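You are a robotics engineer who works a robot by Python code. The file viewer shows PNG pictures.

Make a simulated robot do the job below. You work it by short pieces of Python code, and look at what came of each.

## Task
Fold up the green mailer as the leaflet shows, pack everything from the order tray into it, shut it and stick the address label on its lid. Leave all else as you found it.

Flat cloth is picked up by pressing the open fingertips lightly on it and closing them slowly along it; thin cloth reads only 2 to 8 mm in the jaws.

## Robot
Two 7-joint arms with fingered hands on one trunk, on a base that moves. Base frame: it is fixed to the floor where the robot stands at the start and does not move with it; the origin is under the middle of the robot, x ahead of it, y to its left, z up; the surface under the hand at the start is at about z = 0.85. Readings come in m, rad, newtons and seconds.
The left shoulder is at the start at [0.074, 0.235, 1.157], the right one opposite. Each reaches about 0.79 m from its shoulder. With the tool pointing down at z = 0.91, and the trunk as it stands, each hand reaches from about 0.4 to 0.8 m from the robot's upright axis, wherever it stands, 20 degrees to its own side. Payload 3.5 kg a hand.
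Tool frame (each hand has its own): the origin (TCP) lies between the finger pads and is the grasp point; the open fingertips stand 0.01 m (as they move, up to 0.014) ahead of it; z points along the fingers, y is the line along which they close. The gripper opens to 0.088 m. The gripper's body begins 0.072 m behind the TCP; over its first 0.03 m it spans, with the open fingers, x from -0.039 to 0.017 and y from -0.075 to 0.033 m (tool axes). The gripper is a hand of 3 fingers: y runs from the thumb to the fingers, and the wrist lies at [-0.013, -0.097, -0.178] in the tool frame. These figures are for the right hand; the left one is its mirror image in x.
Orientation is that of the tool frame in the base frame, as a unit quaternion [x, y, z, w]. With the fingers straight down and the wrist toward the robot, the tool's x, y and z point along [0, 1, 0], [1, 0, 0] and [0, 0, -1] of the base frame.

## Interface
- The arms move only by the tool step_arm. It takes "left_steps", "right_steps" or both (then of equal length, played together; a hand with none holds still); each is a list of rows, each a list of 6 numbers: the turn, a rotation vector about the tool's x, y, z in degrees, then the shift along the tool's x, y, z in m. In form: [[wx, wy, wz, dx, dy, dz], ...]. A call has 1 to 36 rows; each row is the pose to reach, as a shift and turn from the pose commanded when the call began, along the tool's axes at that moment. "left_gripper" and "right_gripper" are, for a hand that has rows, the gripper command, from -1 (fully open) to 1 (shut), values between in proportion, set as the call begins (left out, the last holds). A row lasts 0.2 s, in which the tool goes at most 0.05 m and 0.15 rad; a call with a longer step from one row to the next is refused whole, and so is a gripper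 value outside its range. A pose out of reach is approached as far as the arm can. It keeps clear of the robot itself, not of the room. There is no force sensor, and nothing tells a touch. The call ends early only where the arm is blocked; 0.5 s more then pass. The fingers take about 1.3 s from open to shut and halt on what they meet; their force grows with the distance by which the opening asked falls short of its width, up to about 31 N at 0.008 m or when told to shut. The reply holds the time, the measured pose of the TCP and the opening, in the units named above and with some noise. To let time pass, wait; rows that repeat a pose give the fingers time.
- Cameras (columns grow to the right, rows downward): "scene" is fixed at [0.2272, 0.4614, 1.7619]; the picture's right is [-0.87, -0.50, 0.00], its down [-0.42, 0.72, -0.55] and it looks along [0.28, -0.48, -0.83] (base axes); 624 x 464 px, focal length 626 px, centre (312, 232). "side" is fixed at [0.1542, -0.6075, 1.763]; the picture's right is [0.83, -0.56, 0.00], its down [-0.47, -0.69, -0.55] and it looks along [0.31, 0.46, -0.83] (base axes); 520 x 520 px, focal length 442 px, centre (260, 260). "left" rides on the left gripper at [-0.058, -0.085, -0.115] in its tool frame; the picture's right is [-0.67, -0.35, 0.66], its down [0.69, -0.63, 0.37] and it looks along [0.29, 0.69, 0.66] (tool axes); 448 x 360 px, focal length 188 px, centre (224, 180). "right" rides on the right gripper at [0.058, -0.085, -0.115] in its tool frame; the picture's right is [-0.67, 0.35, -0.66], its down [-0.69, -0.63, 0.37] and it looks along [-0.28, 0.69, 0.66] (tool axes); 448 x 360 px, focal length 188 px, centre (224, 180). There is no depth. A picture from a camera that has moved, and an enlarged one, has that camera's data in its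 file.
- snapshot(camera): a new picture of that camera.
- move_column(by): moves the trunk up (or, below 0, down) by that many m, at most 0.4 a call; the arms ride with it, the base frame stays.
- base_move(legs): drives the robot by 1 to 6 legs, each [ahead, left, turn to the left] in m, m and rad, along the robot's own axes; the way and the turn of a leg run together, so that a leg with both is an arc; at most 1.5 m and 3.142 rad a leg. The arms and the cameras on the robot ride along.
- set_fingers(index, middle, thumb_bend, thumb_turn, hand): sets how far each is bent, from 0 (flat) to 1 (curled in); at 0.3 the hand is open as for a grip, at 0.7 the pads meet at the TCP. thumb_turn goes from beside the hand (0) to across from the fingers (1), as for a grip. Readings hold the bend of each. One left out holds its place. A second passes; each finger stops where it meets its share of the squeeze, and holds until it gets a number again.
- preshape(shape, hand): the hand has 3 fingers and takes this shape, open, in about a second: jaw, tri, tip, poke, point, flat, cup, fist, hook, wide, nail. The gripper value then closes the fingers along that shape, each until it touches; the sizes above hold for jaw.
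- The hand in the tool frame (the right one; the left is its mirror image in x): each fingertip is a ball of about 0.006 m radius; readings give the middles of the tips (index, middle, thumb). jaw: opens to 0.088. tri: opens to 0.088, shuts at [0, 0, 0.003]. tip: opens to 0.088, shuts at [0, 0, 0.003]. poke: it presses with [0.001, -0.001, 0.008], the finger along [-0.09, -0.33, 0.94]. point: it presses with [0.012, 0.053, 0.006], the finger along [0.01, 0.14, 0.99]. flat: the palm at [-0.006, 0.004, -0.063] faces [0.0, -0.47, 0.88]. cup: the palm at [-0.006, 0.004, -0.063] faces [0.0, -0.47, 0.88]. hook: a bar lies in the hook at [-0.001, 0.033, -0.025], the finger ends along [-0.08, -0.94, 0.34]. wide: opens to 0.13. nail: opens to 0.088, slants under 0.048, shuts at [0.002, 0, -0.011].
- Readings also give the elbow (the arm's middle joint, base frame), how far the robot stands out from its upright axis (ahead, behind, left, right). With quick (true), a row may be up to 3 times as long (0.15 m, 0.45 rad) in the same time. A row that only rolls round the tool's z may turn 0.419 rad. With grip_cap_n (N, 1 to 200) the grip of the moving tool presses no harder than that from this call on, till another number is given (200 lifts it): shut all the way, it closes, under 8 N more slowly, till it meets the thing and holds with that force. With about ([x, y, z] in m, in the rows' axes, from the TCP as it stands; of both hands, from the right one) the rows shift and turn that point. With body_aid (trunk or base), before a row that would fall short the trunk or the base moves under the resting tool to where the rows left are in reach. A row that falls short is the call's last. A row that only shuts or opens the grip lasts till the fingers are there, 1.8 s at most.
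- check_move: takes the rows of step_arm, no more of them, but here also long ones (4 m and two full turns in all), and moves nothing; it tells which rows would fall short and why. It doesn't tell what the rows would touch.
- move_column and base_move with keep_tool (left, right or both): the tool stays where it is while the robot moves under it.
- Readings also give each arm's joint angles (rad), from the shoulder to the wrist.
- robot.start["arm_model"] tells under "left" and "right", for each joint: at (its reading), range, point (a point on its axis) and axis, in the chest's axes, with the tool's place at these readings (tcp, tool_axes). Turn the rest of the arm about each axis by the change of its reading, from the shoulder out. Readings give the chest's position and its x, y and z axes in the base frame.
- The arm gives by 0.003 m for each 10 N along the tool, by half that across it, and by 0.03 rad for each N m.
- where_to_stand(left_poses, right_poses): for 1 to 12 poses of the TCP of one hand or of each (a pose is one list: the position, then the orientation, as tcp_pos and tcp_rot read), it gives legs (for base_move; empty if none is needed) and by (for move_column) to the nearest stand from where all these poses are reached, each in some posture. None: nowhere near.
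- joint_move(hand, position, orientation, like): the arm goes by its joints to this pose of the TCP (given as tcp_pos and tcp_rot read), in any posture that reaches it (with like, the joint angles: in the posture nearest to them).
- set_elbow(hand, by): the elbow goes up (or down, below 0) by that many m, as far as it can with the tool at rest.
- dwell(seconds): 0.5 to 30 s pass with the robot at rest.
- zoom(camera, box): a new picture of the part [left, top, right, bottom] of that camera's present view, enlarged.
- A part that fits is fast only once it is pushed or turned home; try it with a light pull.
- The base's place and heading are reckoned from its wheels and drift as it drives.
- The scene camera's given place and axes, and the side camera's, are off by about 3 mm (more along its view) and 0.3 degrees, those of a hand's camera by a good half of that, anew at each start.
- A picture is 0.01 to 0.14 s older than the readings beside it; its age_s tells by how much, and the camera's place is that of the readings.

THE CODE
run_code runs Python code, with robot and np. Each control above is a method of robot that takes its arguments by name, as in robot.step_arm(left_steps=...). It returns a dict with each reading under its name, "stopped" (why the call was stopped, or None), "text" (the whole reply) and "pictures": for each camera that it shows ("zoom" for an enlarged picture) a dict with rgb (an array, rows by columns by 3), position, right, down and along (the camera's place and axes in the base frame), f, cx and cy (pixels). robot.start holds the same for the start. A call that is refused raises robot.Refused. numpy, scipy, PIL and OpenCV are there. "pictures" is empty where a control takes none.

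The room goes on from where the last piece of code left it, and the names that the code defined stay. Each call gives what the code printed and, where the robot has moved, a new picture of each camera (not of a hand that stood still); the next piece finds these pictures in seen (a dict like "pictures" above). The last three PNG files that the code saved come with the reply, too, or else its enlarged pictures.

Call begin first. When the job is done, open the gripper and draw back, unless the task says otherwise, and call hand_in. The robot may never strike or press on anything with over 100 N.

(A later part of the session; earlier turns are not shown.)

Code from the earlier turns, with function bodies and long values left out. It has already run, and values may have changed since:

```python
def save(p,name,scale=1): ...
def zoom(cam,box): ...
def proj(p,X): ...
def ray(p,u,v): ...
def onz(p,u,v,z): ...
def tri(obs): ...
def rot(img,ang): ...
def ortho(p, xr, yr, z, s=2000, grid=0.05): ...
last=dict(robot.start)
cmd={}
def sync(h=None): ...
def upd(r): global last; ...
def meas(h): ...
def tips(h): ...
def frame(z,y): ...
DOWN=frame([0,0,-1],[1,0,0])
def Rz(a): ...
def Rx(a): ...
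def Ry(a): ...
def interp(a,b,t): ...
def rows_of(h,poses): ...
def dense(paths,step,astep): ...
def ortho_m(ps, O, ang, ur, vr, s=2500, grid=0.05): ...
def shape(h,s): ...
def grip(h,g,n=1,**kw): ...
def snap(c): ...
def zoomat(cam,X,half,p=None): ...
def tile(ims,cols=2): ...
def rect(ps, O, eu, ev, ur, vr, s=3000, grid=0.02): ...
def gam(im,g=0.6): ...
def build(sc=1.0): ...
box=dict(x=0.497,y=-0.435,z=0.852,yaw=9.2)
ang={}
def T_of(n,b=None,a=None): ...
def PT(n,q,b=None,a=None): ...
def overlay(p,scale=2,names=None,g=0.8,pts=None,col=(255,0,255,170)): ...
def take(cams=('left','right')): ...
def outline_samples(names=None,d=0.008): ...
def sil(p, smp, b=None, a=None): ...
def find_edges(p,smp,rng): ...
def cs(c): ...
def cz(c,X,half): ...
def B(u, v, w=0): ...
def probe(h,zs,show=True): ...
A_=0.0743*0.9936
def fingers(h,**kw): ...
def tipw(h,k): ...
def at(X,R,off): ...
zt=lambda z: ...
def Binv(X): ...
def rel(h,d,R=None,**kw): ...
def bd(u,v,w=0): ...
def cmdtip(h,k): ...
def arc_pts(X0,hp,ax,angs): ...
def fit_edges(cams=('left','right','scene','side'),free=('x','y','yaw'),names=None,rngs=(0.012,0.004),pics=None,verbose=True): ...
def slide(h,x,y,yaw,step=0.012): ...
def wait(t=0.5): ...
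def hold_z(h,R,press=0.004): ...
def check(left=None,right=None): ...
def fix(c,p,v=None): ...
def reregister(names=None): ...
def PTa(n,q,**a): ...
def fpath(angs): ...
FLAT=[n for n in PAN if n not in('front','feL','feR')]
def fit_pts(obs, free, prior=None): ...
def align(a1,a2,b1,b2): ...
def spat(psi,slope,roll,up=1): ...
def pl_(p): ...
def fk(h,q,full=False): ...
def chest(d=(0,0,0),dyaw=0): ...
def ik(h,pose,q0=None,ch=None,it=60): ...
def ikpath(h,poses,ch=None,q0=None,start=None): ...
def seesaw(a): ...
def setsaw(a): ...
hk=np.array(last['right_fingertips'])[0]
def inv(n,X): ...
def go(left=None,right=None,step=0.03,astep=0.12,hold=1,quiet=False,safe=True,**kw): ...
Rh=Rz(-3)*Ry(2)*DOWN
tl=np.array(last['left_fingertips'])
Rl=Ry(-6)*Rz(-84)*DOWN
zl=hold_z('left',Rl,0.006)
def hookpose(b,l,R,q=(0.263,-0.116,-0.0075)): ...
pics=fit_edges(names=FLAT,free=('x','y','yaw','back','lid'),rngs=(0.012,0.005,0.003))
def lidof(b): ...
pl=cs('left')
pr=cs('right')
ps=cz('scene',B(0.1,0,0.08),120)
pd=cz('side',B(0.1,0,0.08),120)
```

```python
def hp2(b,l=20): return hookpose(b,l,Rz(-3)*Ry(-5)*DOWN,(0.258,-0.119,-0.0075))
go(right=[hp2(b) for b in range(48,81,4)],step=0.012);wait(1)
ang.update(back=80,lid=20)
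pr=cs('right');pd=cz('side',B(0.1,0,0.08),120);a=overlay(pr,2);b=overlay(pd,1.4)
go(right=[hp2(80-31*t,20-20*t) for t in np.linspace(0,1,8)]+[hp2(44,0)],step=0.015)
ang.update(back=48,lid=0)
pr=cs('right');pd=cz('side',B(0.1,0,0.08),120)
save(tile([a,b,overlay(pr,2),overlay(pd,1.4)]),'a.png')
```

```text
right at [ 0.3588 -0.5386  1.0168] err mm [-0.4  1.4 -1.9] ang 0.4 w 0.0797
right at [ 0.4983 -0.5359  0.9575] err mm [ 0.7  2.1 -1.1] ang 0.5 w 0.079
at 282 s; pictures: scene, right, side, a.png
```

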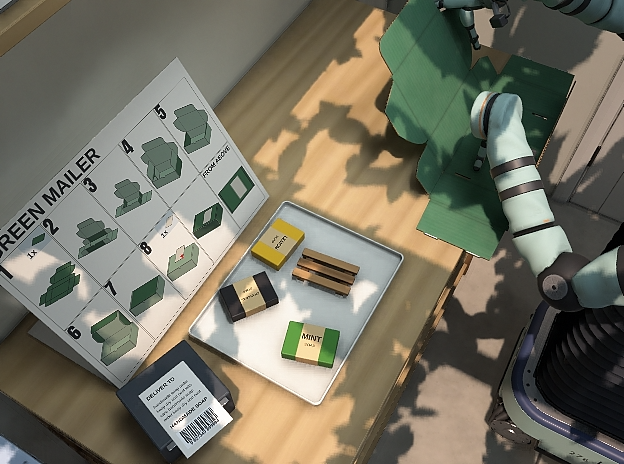

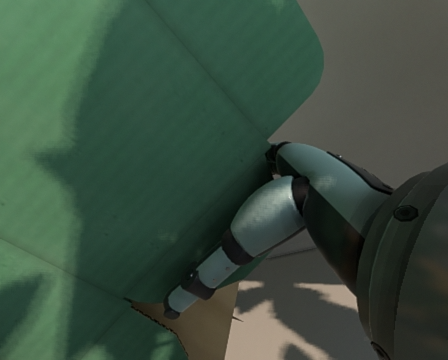

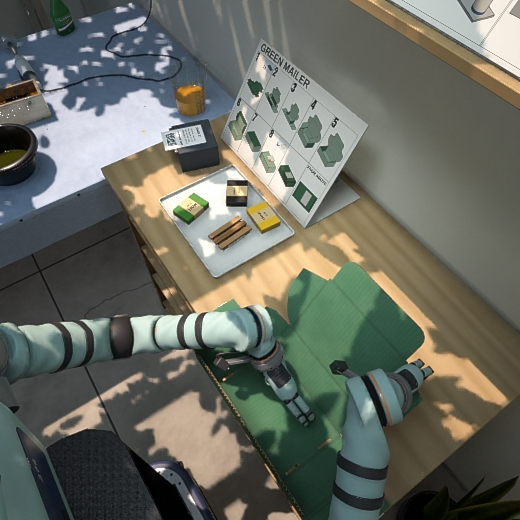

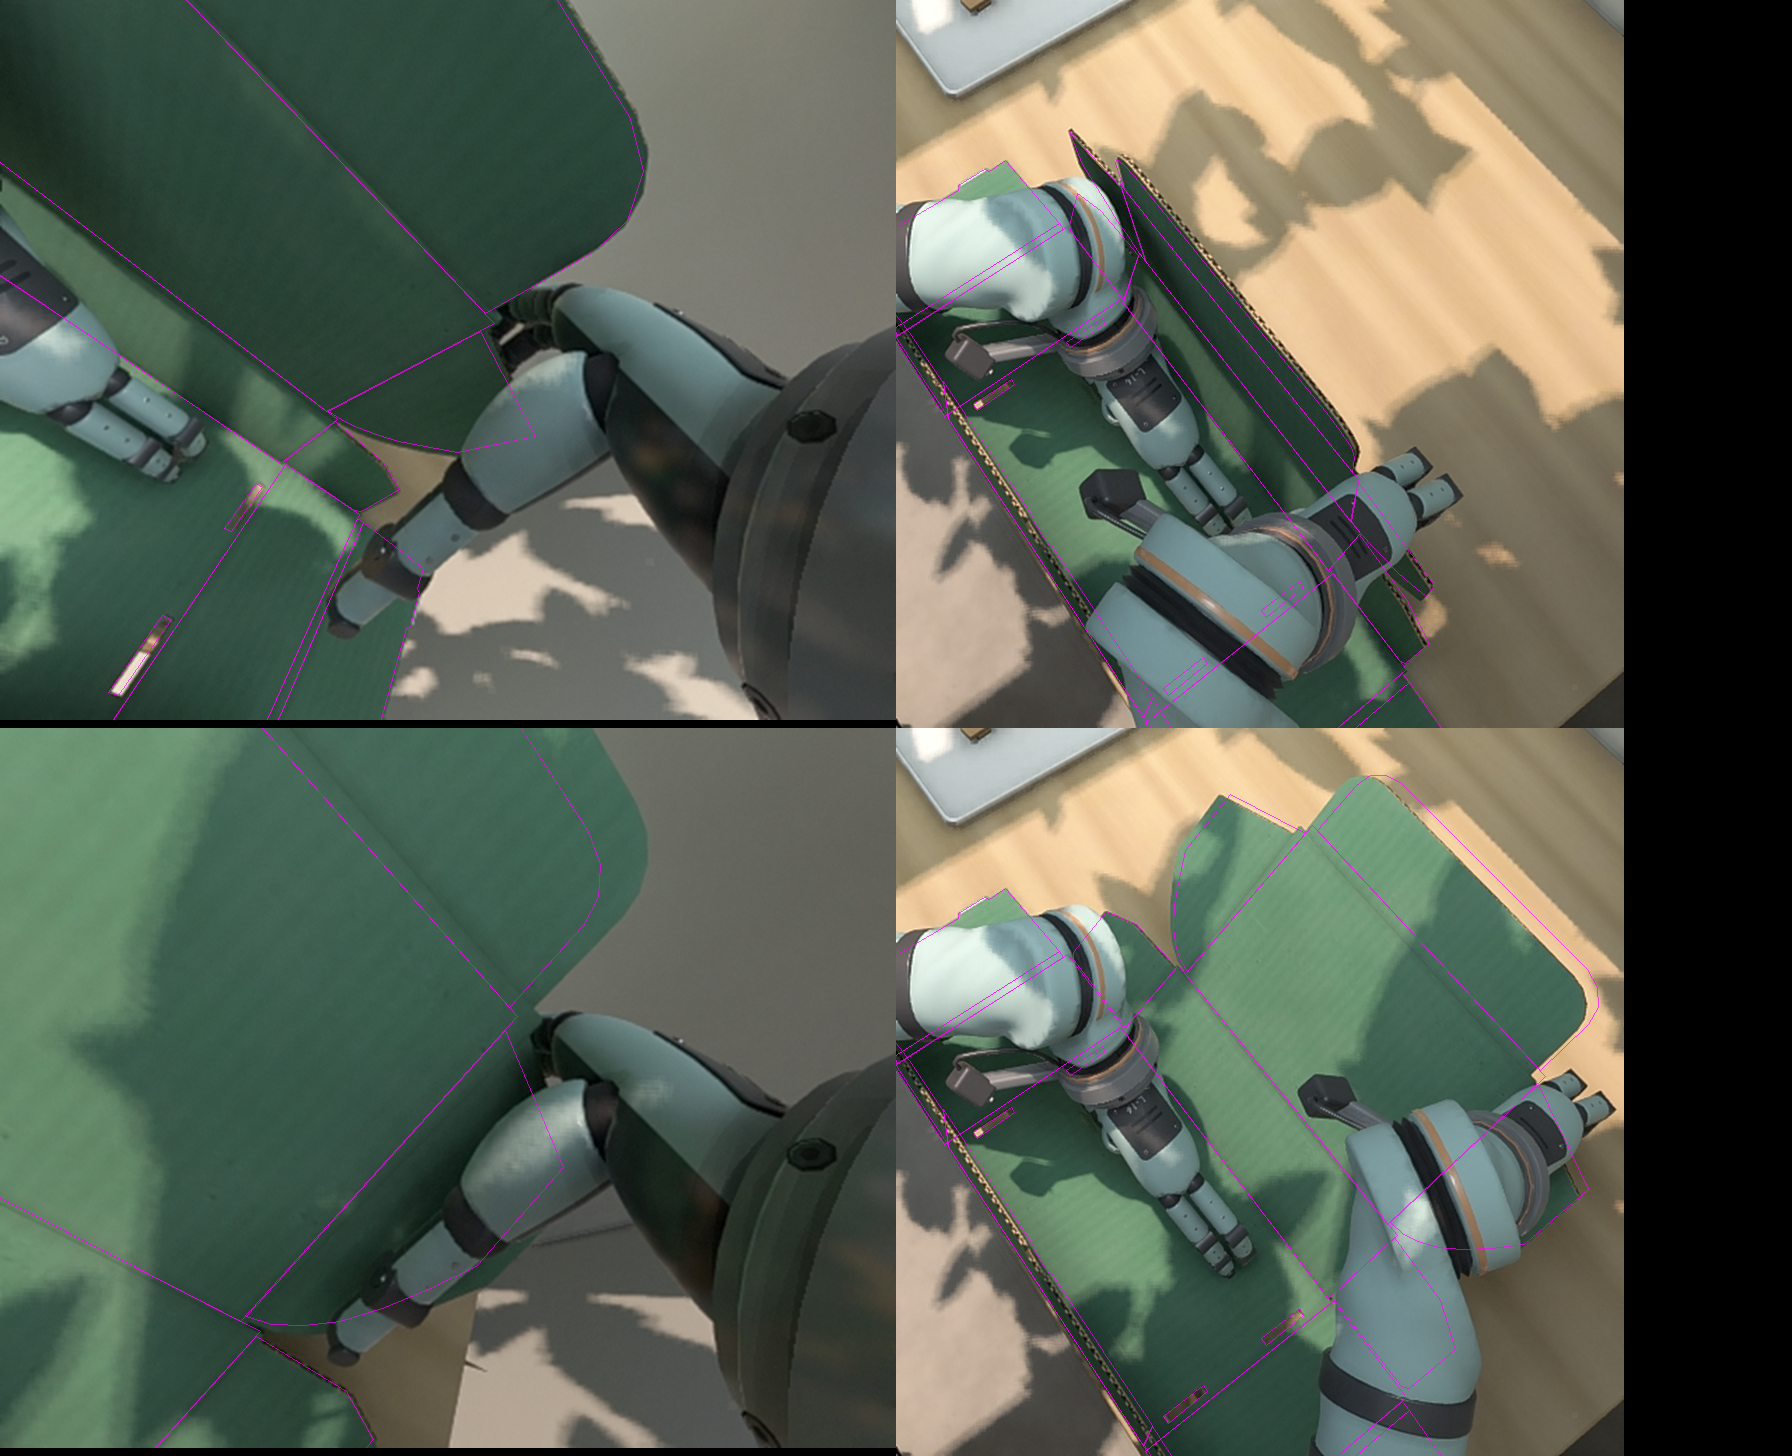

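```python
go(right=[(cmd['right'][0]+[0,-0.07,0.0],None),([0.47,-0.63,1.03],None)],step=0.015)
go(left=(cmd['left'][0]+[0,0,0.02],None),step=0.008)
shape('left','jaw');grip('left',0.0)
go(left=[(cmd['left'][0]+[-0.01,0,0.09],None),([0.25,-0.385,0.965],Rz(0)*DOWN)])
ang.update(back=49,lid=4,front=88)
pics=fit_edges(free=('x','y','yaw','back','lid'),names=FLAT,rngs=(0.010,0.005,0.003))
save(tile([overlay(pics[0],2),overlay(pics[1],2)]),'a.png')
```

```text
right at [ 0.4687 -0.6298  1.0289] err mm [-1.3  0.2 -1.1] ang 0.5 w 0.079
left at [ 0.3427 -0.4052  0.8588] err mm [-0.3 -0.2 -0.4] ang 0.4 w 0.13
left jaw [0.29, 0.28, 0.28, 0.97] [[-0.0051, 0.05, 0.0016], [0.0087, 0.053, 0.003], [-0.0024, -0.0513, 0.0011]] 0.0879
left grip 0.0 [0.42, 0.44, 0.45, 0.99] [[-0.005, 0.037, 0.0035], [0.0096, 0.0341, 0.003], [0.0004, -0.0368, 0.0024]] 0.0565
left at [ 0.2493 -0.3866  0.9655] err mm [-0.7 -1.6  0.5] ang 0.4 w 0.0428
{'x': 0.3116, 'y': -0.4171, 'z': 0.8515, 'yaw': 0.708, 'pitch': 0.0} {'front': 88, 'back': 49.9, 'lid': 3.7} med 0.29 [32, 21, 51, 84]
at 292 s; pictures: scene, right, left, side, a.png
```

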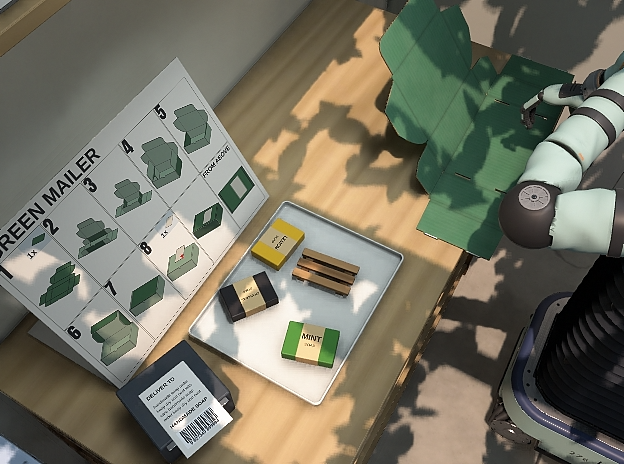

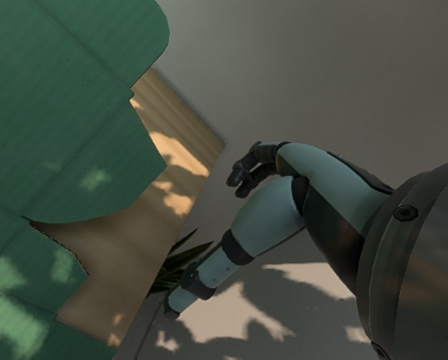

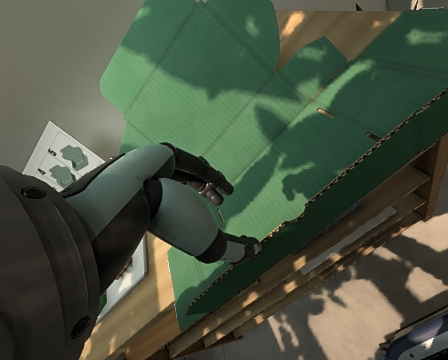

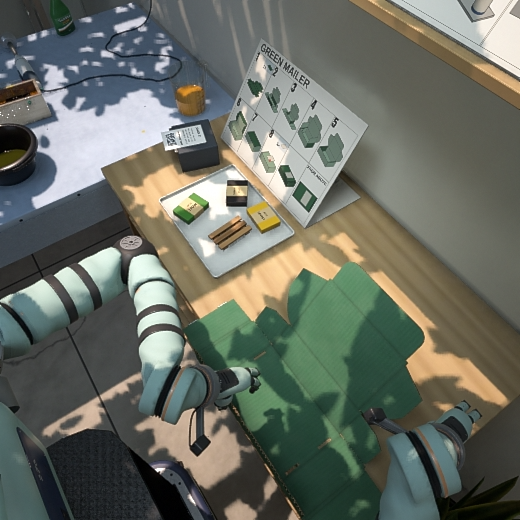

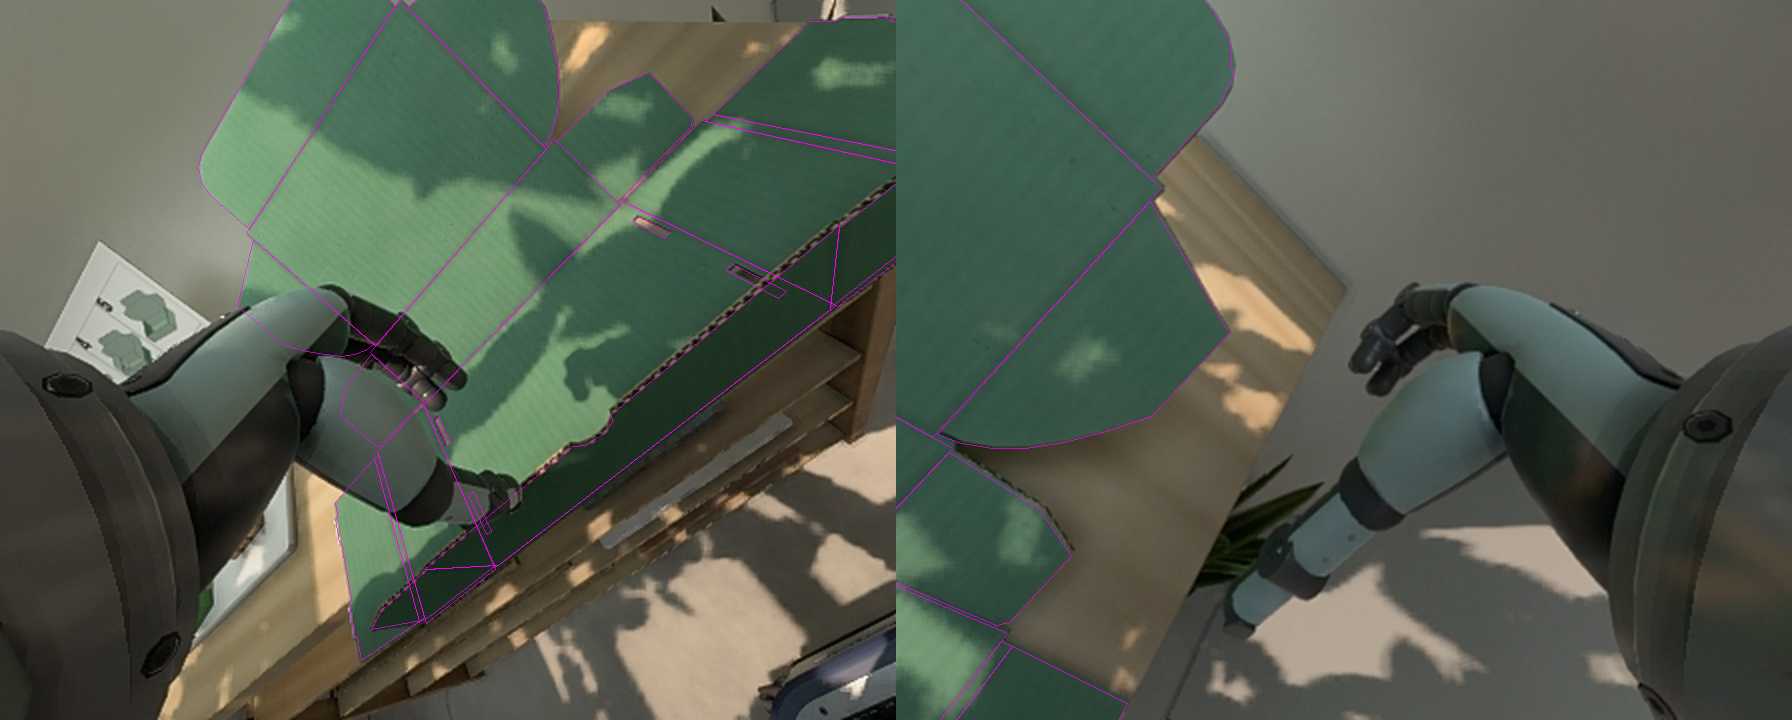

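```python
Rl=Rz(box['yaw'])*DOWN
Xp=PT('front',[-A_-0.040,0.03,0])+[0.002,0,0]
go(left=[(Xp+[0,0,0.06],Rl),(Xp,Rl)],step=0.015)
grip('left',1,grip_cap_n=15)
slide('left',0.385,-0.417,0.7)
grip('left',0.0,grip_cap_n=200)
go(left=(cmd['left'][0]+[0,0,0.07],None),step=0.015)
pics=fit_edges(free=('x','y','yaw','back','lid'),names=FLAT,rngs=(0.012,0.005,0.003))
Rl=Rz(-15+box['yaw'])*DOWN
go(left=[(B(-0.03,0.20,0.12),Rl),(B(0,0.215,0.05),Rl)])
shape('left','wide');grip('left',-0.72,3);wait(0.7);print(last['left_fingertips'])
go(left=([*B(0,0.215)[:2],hold_z('left',Rl,0.008)],Rl),step=0.008)
print(Binv(tips('left')))
P=[hp2(46,3.7)]+[hp2(b) for b in (80,100,123)]
print(check(right=P))
```

```text
left at [ 0.238  -0.3905  0.8912] err mm [-0.  -2.5 -0.3] ang 0.4 w 0.0428
left grip 1 [0.71, 0.71, 0.69, 1.0] [[-0.0082, 0.0015, 0.0028], [0.0109, 0.002, 0.0031], [-0.0013, -0.0076, 0.0034]] 0.0
left at [ 0.312  -0.3901  0.8928] err mm [ 0.6 -2.2  1.3] ang 0.4 w 0.0
left grip 0.0 [0.5, 0.5, 0.51, 1.0] [[-0.0045, 0.0282, 0.0028], [0.0098, 0.0277, 0.0029], [-0.0002, -0.0291, 0.003]] 0.0425
left at [ 0.3106 -0.3899  0.9621] err mm [-0.8 -2.   0.6] ang 0.2 w 0.0427
{'x': 0.3861, 'y': -0.4098, 'z': 0.8515, 'yaw': 6.6522, 'pitch': 0.0} {'front': 88, 'back': 48.1, 'lid': 4.0} med 0.37 [41, 22, 49, 87]
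left at [ 0.3604 -0.1973  0.9025] err mm [-0.8 -1.   1. ] ang 0.1 w 0.0427
left wide [0.14, 0.17, 0.0, 1.0] [[-0.0049, 0.0688, -0.0113], [0.008, 0.0688, -0.0093], [0.0002, -0.0706, -0.0123]] 0.1275
left grip -0.72 [0.22, 0.22, 0.0, 1.0] [[-0.005, 0.0617, -0.0046], [0.0088, 0.0622, -0.004], [0.0001, -0.0614, -0.006]] 0.1109
[[-0.005, 0.0617, -0.0046], [0.0088, 0.0622, -0.004], [0.0001, -0.0614, -0.006]]
left at [ 0.3611 -0.197   0.8532] err mm [-0.1 -0.7  6.2] ang 1.0 w 0.1126
[[ 0.0581  0.1937  0.0073]
 [ 0.0619  0.2083  0.0077]
 [-0.0596  0.2301  0.0067]]
every row is in reach
at 308 s; pictures: scene, left, side
```

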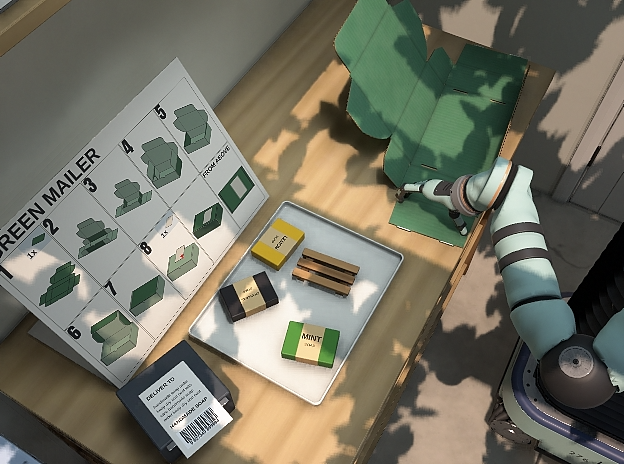

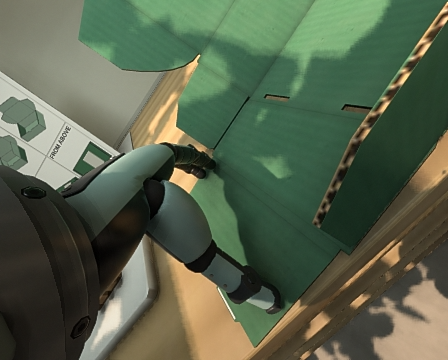

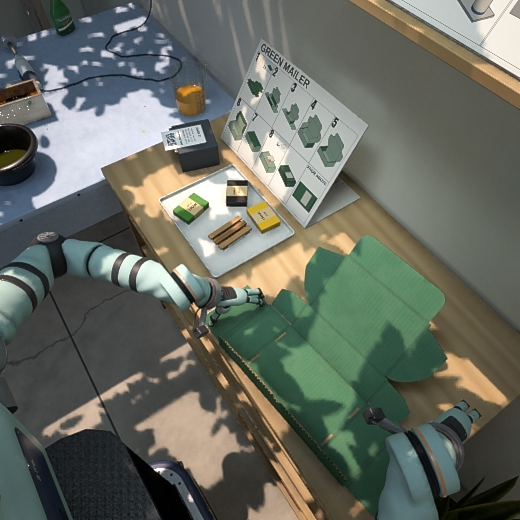

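```python
pics=fit_edges(free=('x','y','yaw','back','lid'),names=FLAT,rngs=(0.008,0.003))
def hp2(b,l=20,pitch=-8,v=-0.119): return hookpose(b,l,Rz(box['yaw']-3)*Ry(pitch)*DOWN,(0.258,v,-0.0075))
b0,l0=ang['back'],ang['lid']
go(right=[hp2(b0-2.5,l0,v=-0.19),hp2(b0-2.5,l0)],step=0.015)
print(inv('lid',tips('right')))
a=overlay(cs('right'),2)
go(right=[hp2(b0+31*t,l0+(20-l0)*t) for t in np.linspace(0,1,8)]+[hp2(85),hp2(90)],step=0.012)
ang.update(back=90,lid=20)
pl=cs('left');pr=cs('right');pd=cz('side',B(0.05,0,0.08),120)
save(tile([a,overlay(pr,2),overlay(pl,2),overlay(pd,1.4)]),'a.png')
```

```text
{'x': 0.3863, 'y': -0.4101, 'z': 0.8515, 'yaw': 6.6952, 'pitch': 0.0} {'front': 88, 'back': 48.1, 'lid': 4.1} med 0.66 [25, 23, 47, 80]
right at [ 0.5767 -0.5127  0.967 ] err mm [1.4 0.6 0.2] ang 0.3 w 0.0789
[[ 0.2587 -0.1182 -0.0157]
 [ 0.2569 -0.1344 -0.0201]
 [ 0.1859 -0.1181  0.0445]]
right at [ 0.4157 -0.5326  1.0136] err mm [ 0.4 -0.5 -0.8] ang 0.3 w 0.0793
at 317 s; pictures: scene, right, side, a.png
```

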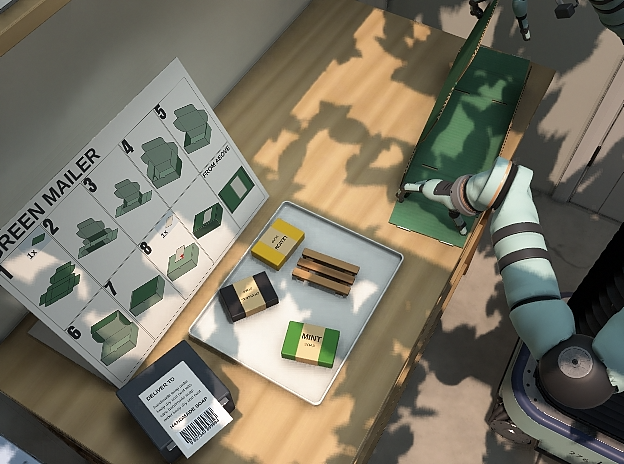

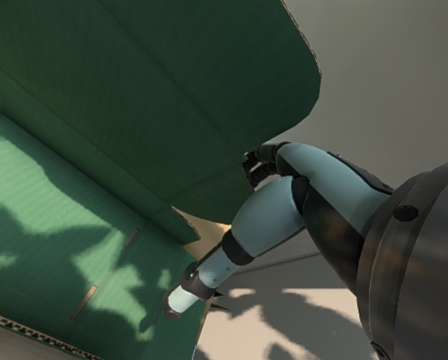

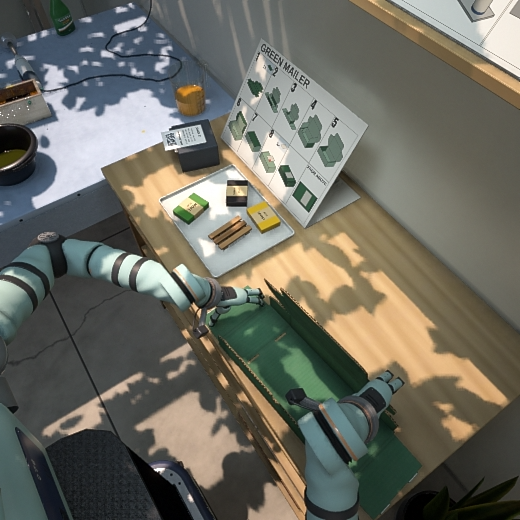

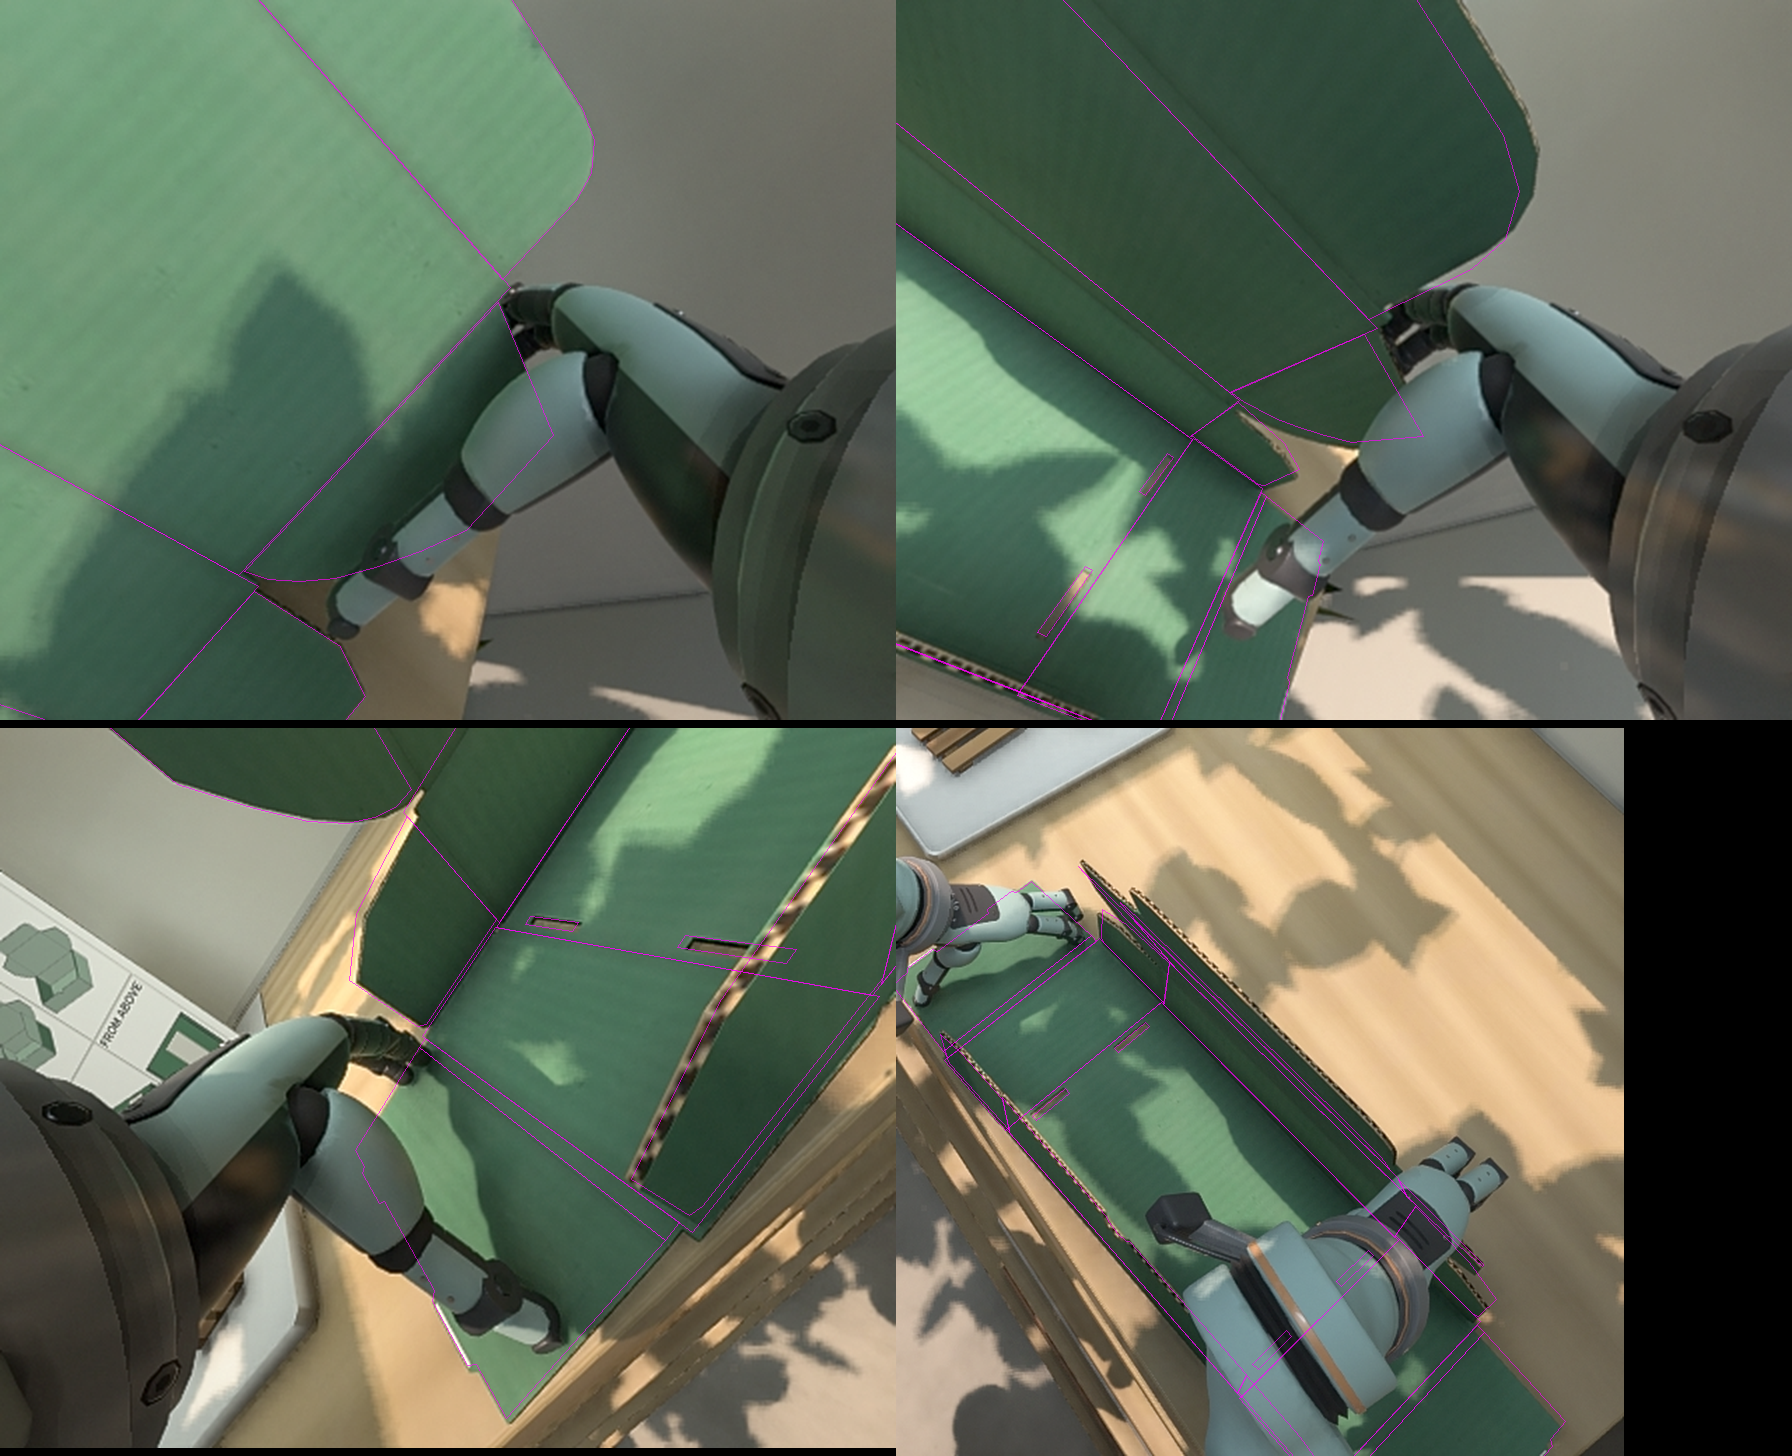

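```python
go(right=[hp2(b,18,np.interp(b,[90,125],[-8,0])) for b in range(95,126,5)],step=0.012);wait(1.5)
ang.update(back=125,lid=18)
pl=cs('left');pr=cs('right');pd=cz('side',B(0.0,0,0.08),120);ps=cz('scene',B(0.0,0,0.08),120)
save(tile([overlay(pl,2),overlay(pr,2),overlay(ps,1.4),overlay(pd,1.4)]),'a.png')
go(right=[hp2(125-32*t,18-14*t,-8*t) for t in np.linspace(0,1,8)]+[hp2(86,4)],step=0.015)
ang.update(back=92,lid=4)
pl=cs('left');pr=cs('right');pd=cz('side',B(0.0,0,0.08),120);ps=cz('scene',B(0.0,0,0.08),120)
save(tile([overlay(pl,2),overlay(pr,2),overlay(ps,1.4),overlay(pd,1.4)]),'b.png')
```

```text
right at [ 0.3198 -0.5431  0.9692] err mm [ 0.6  0.1 -1.1] ang 0.4 w 0.0793
right at [ 0.4609 -0.5274  1.0185] err mm [ 1.1 -0.5 -0.2] ang 0.3 w 0.0793
at 326 s; pictures: scene, right, side, a.png, b.png
```

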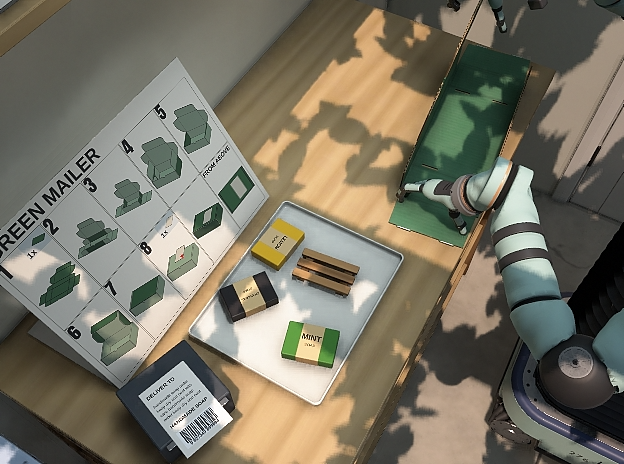

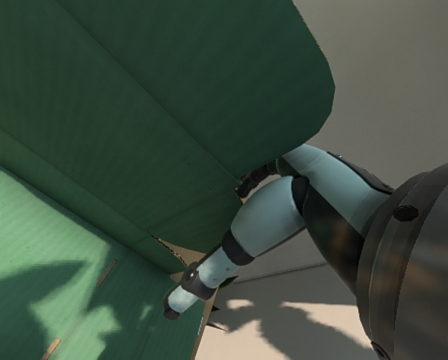

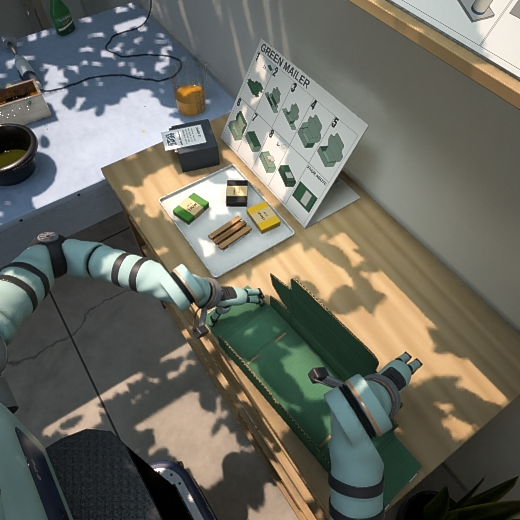

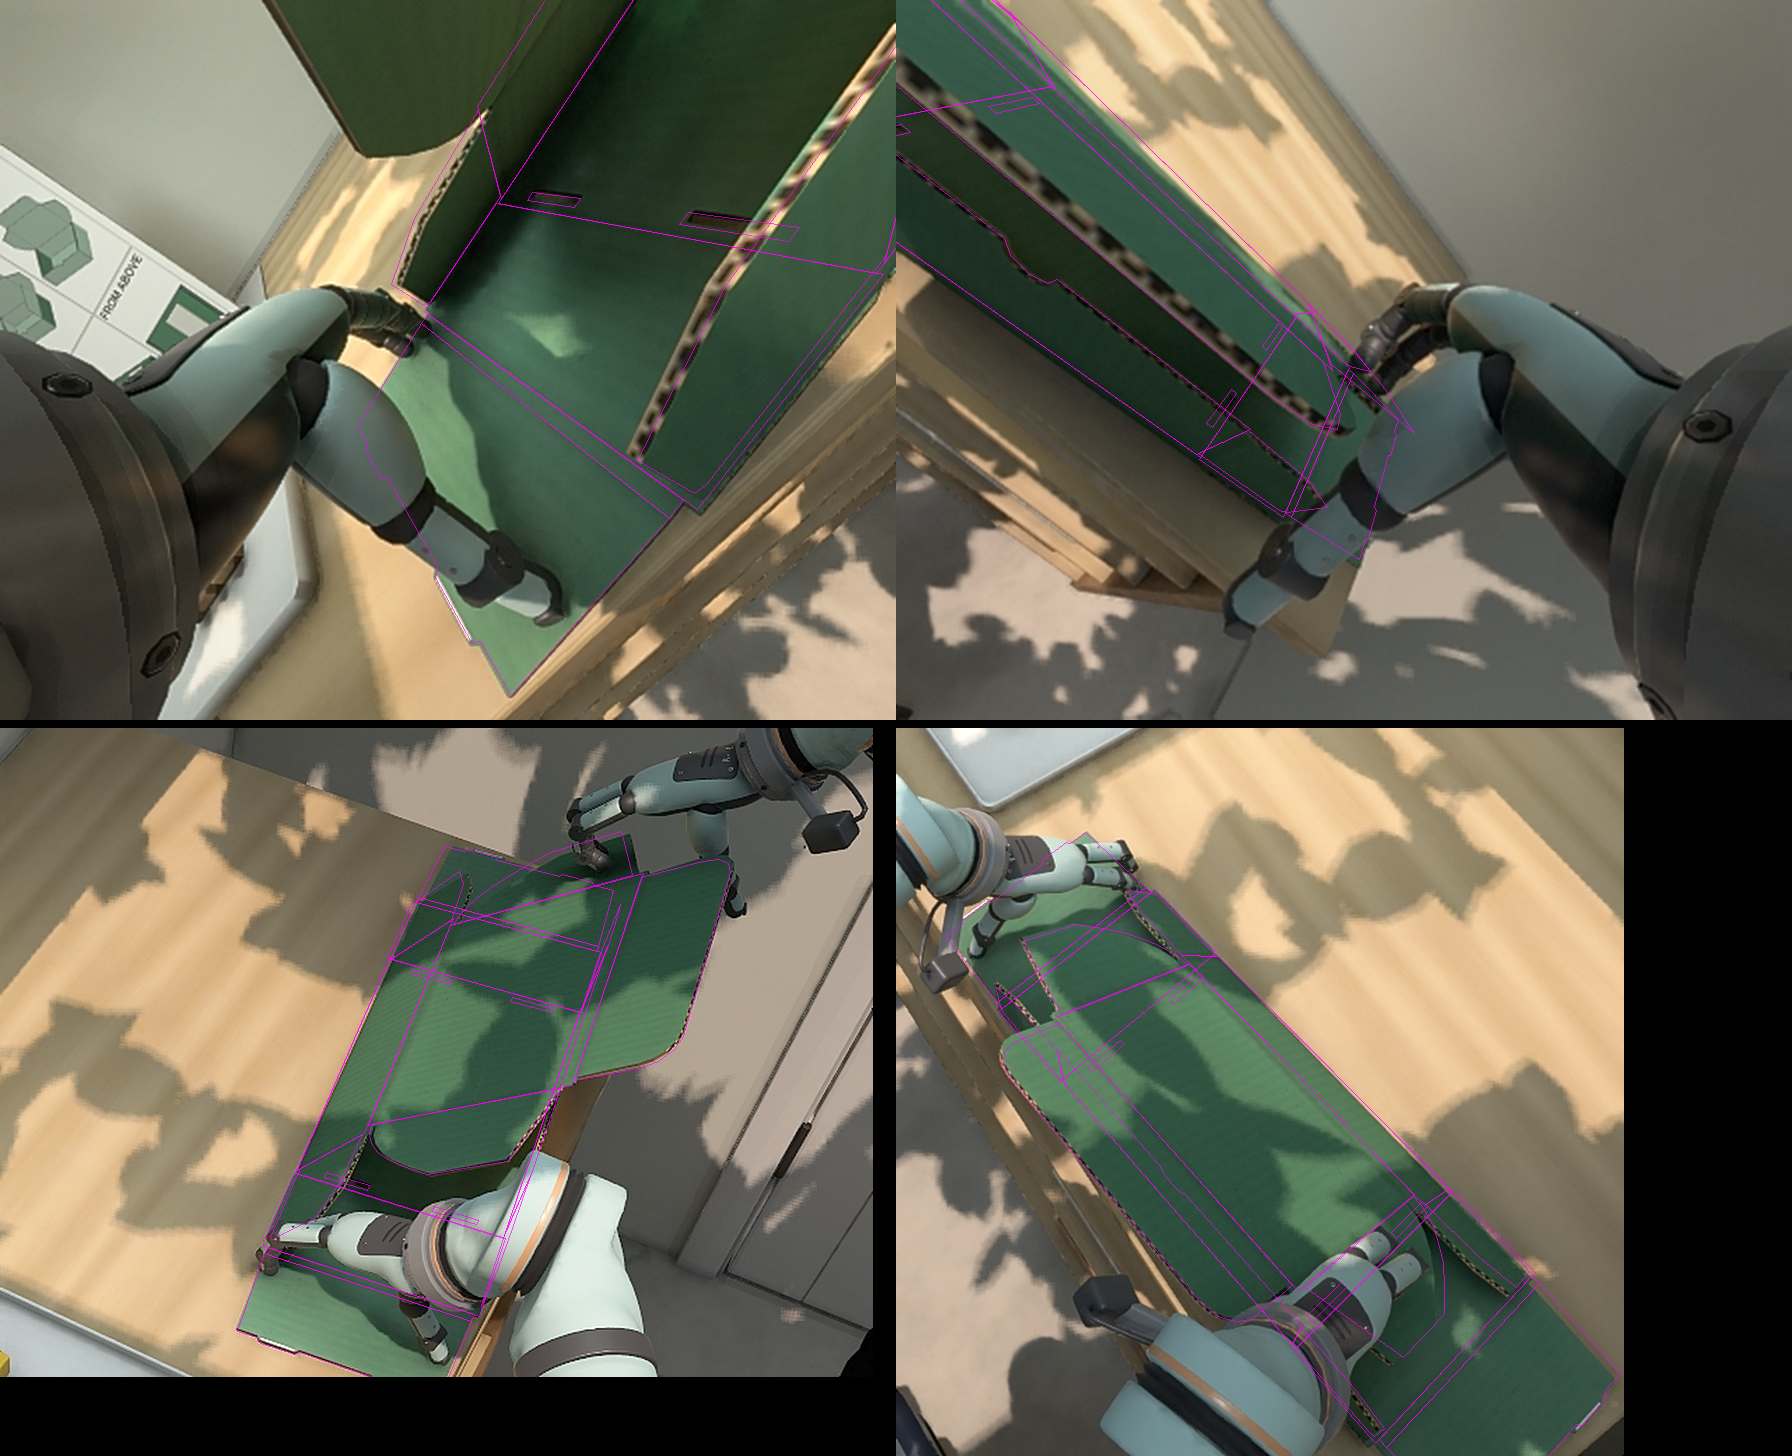

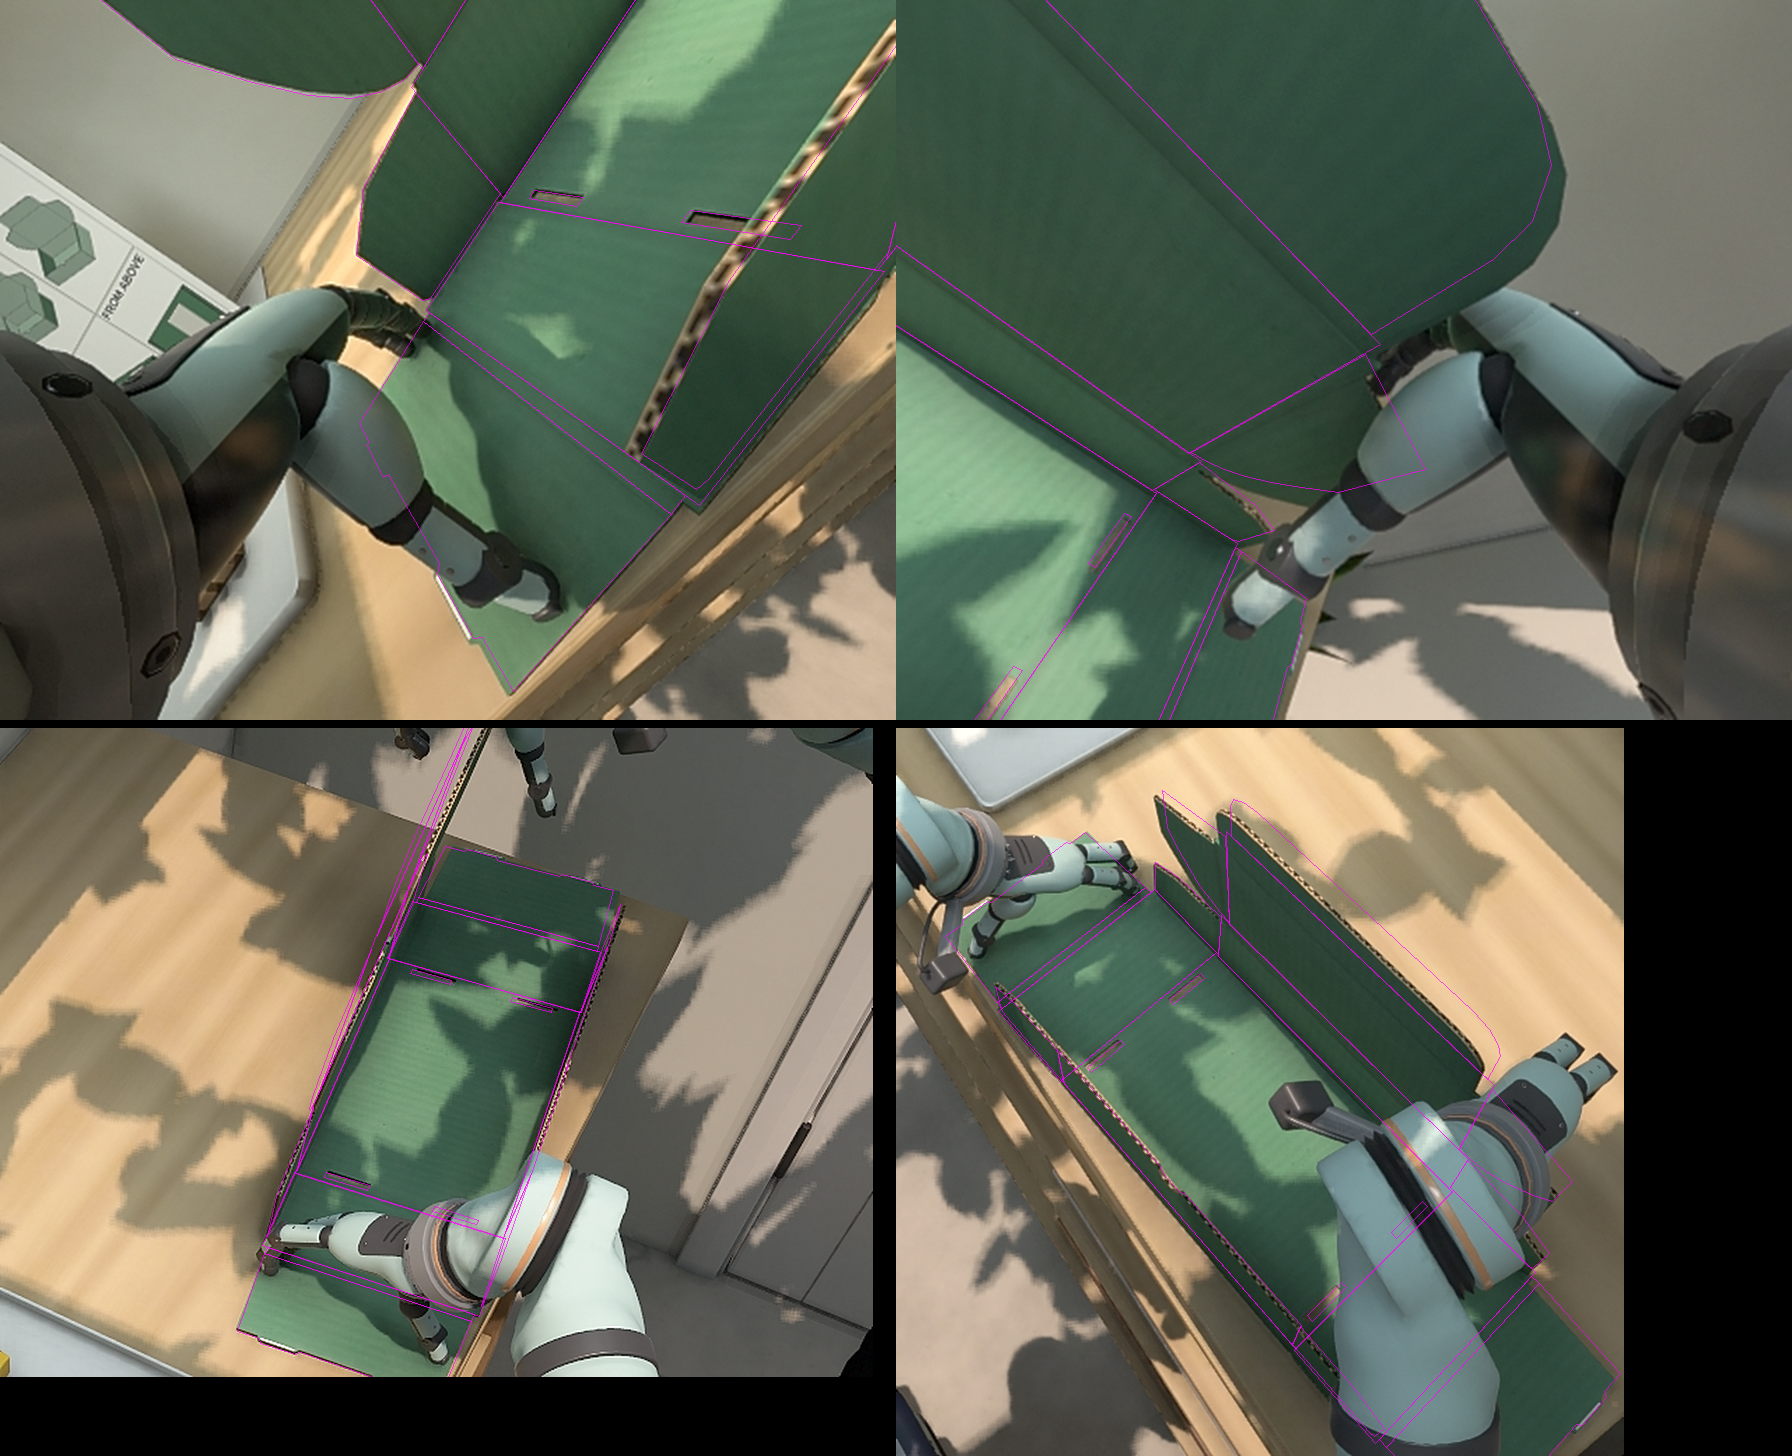

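```python
go(right=[hp2(86,4,v=-0.20),([0.42,-0.64,0.99],Rz(40)*DOWN)],step=0.02)
shape('right','point');fingers('right',index=0.05,thumb_turn=0.9,thumb_bend=1.0);wait(1);print(last['right_fingertips'])
pics=fit_edges(free=('x','y','yaw','back','lid'),names=FLAT,rngs=(0.008,0.003))
ix=tipw('right',0)
def earpose(h,n,a,r=0.052,ht=0.030,yaw=90,pitch=0,off=0.0078,tip=None):
    s=1 if n[-1]=='L' else -1; f=-1 if n[0]=='f' else 1
    X=PTa(n,[f*(A_+ht),s*(0.1123+r),-off],**{n:a})
    return at(X,Rz(box['yaw']-s*yaw)*Ry(pitch)*DOWN,tipw(h,0) if tip is None else tip)
print(check(right=[earpose('right','beR',-15,r=0.10),earpose('right','beR',-10),earpose('right','beR',60),earpose('right','beR',120)]))
print(check(right=[earpose('right','feR',-15,r=0.10,yaw=70),earpose('right','feR',-10,yaw=70),earpose('right','feR',60,yaw=70),earpose('right','feR',120,yaw=80)]))
save(tile([overlay(pics[0],2),overlay(pics[1],2)]),'a.png')
```

```text
right at [ 0.4218 -0.6392  0.9878] err mm [ 1.8  0.8 -2.2] ang 0.4 w 0.0793
right point [0.26, 0.98, 1.0, 0.6] [[0.0119, 0.0563, -0.0021], [-0.0076, -0.0065, -0.0444], [0.0162, 0.0279, -0.0233]] 0.0001
right [0.06, 1.0, 1.0, 0.89] [[0.0095, 0.0743, -0.0129], [-0.008, -0.0062, -0.0483], [0.0127, 0.0305, -0.0293]]
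[[0.0093, 0.0758, -0.015], [-0.008, -0.0062, -0.0483], [0.0127, 0.0305, -0.0293]]
{'x': 0.3837, 'y': -0.4106, 'z': 0.8515, 'yaw': 5.9177, 'pitch': 0.0} {'front': 88, 'back': 93.8, 'lid': 5.1} med 0.66 [24, 40, 53, 50]
right hand would fall short: row 1, 2 (row 1: the arm is stretched; short by 0.042 m and 0.244 rad; another posture of the arm reaches the last pose; with body_aid the robot looks for a place from which the rows are in reach)
every row is in reach
at 334 s; pictures: scene, right, side, a.png
```

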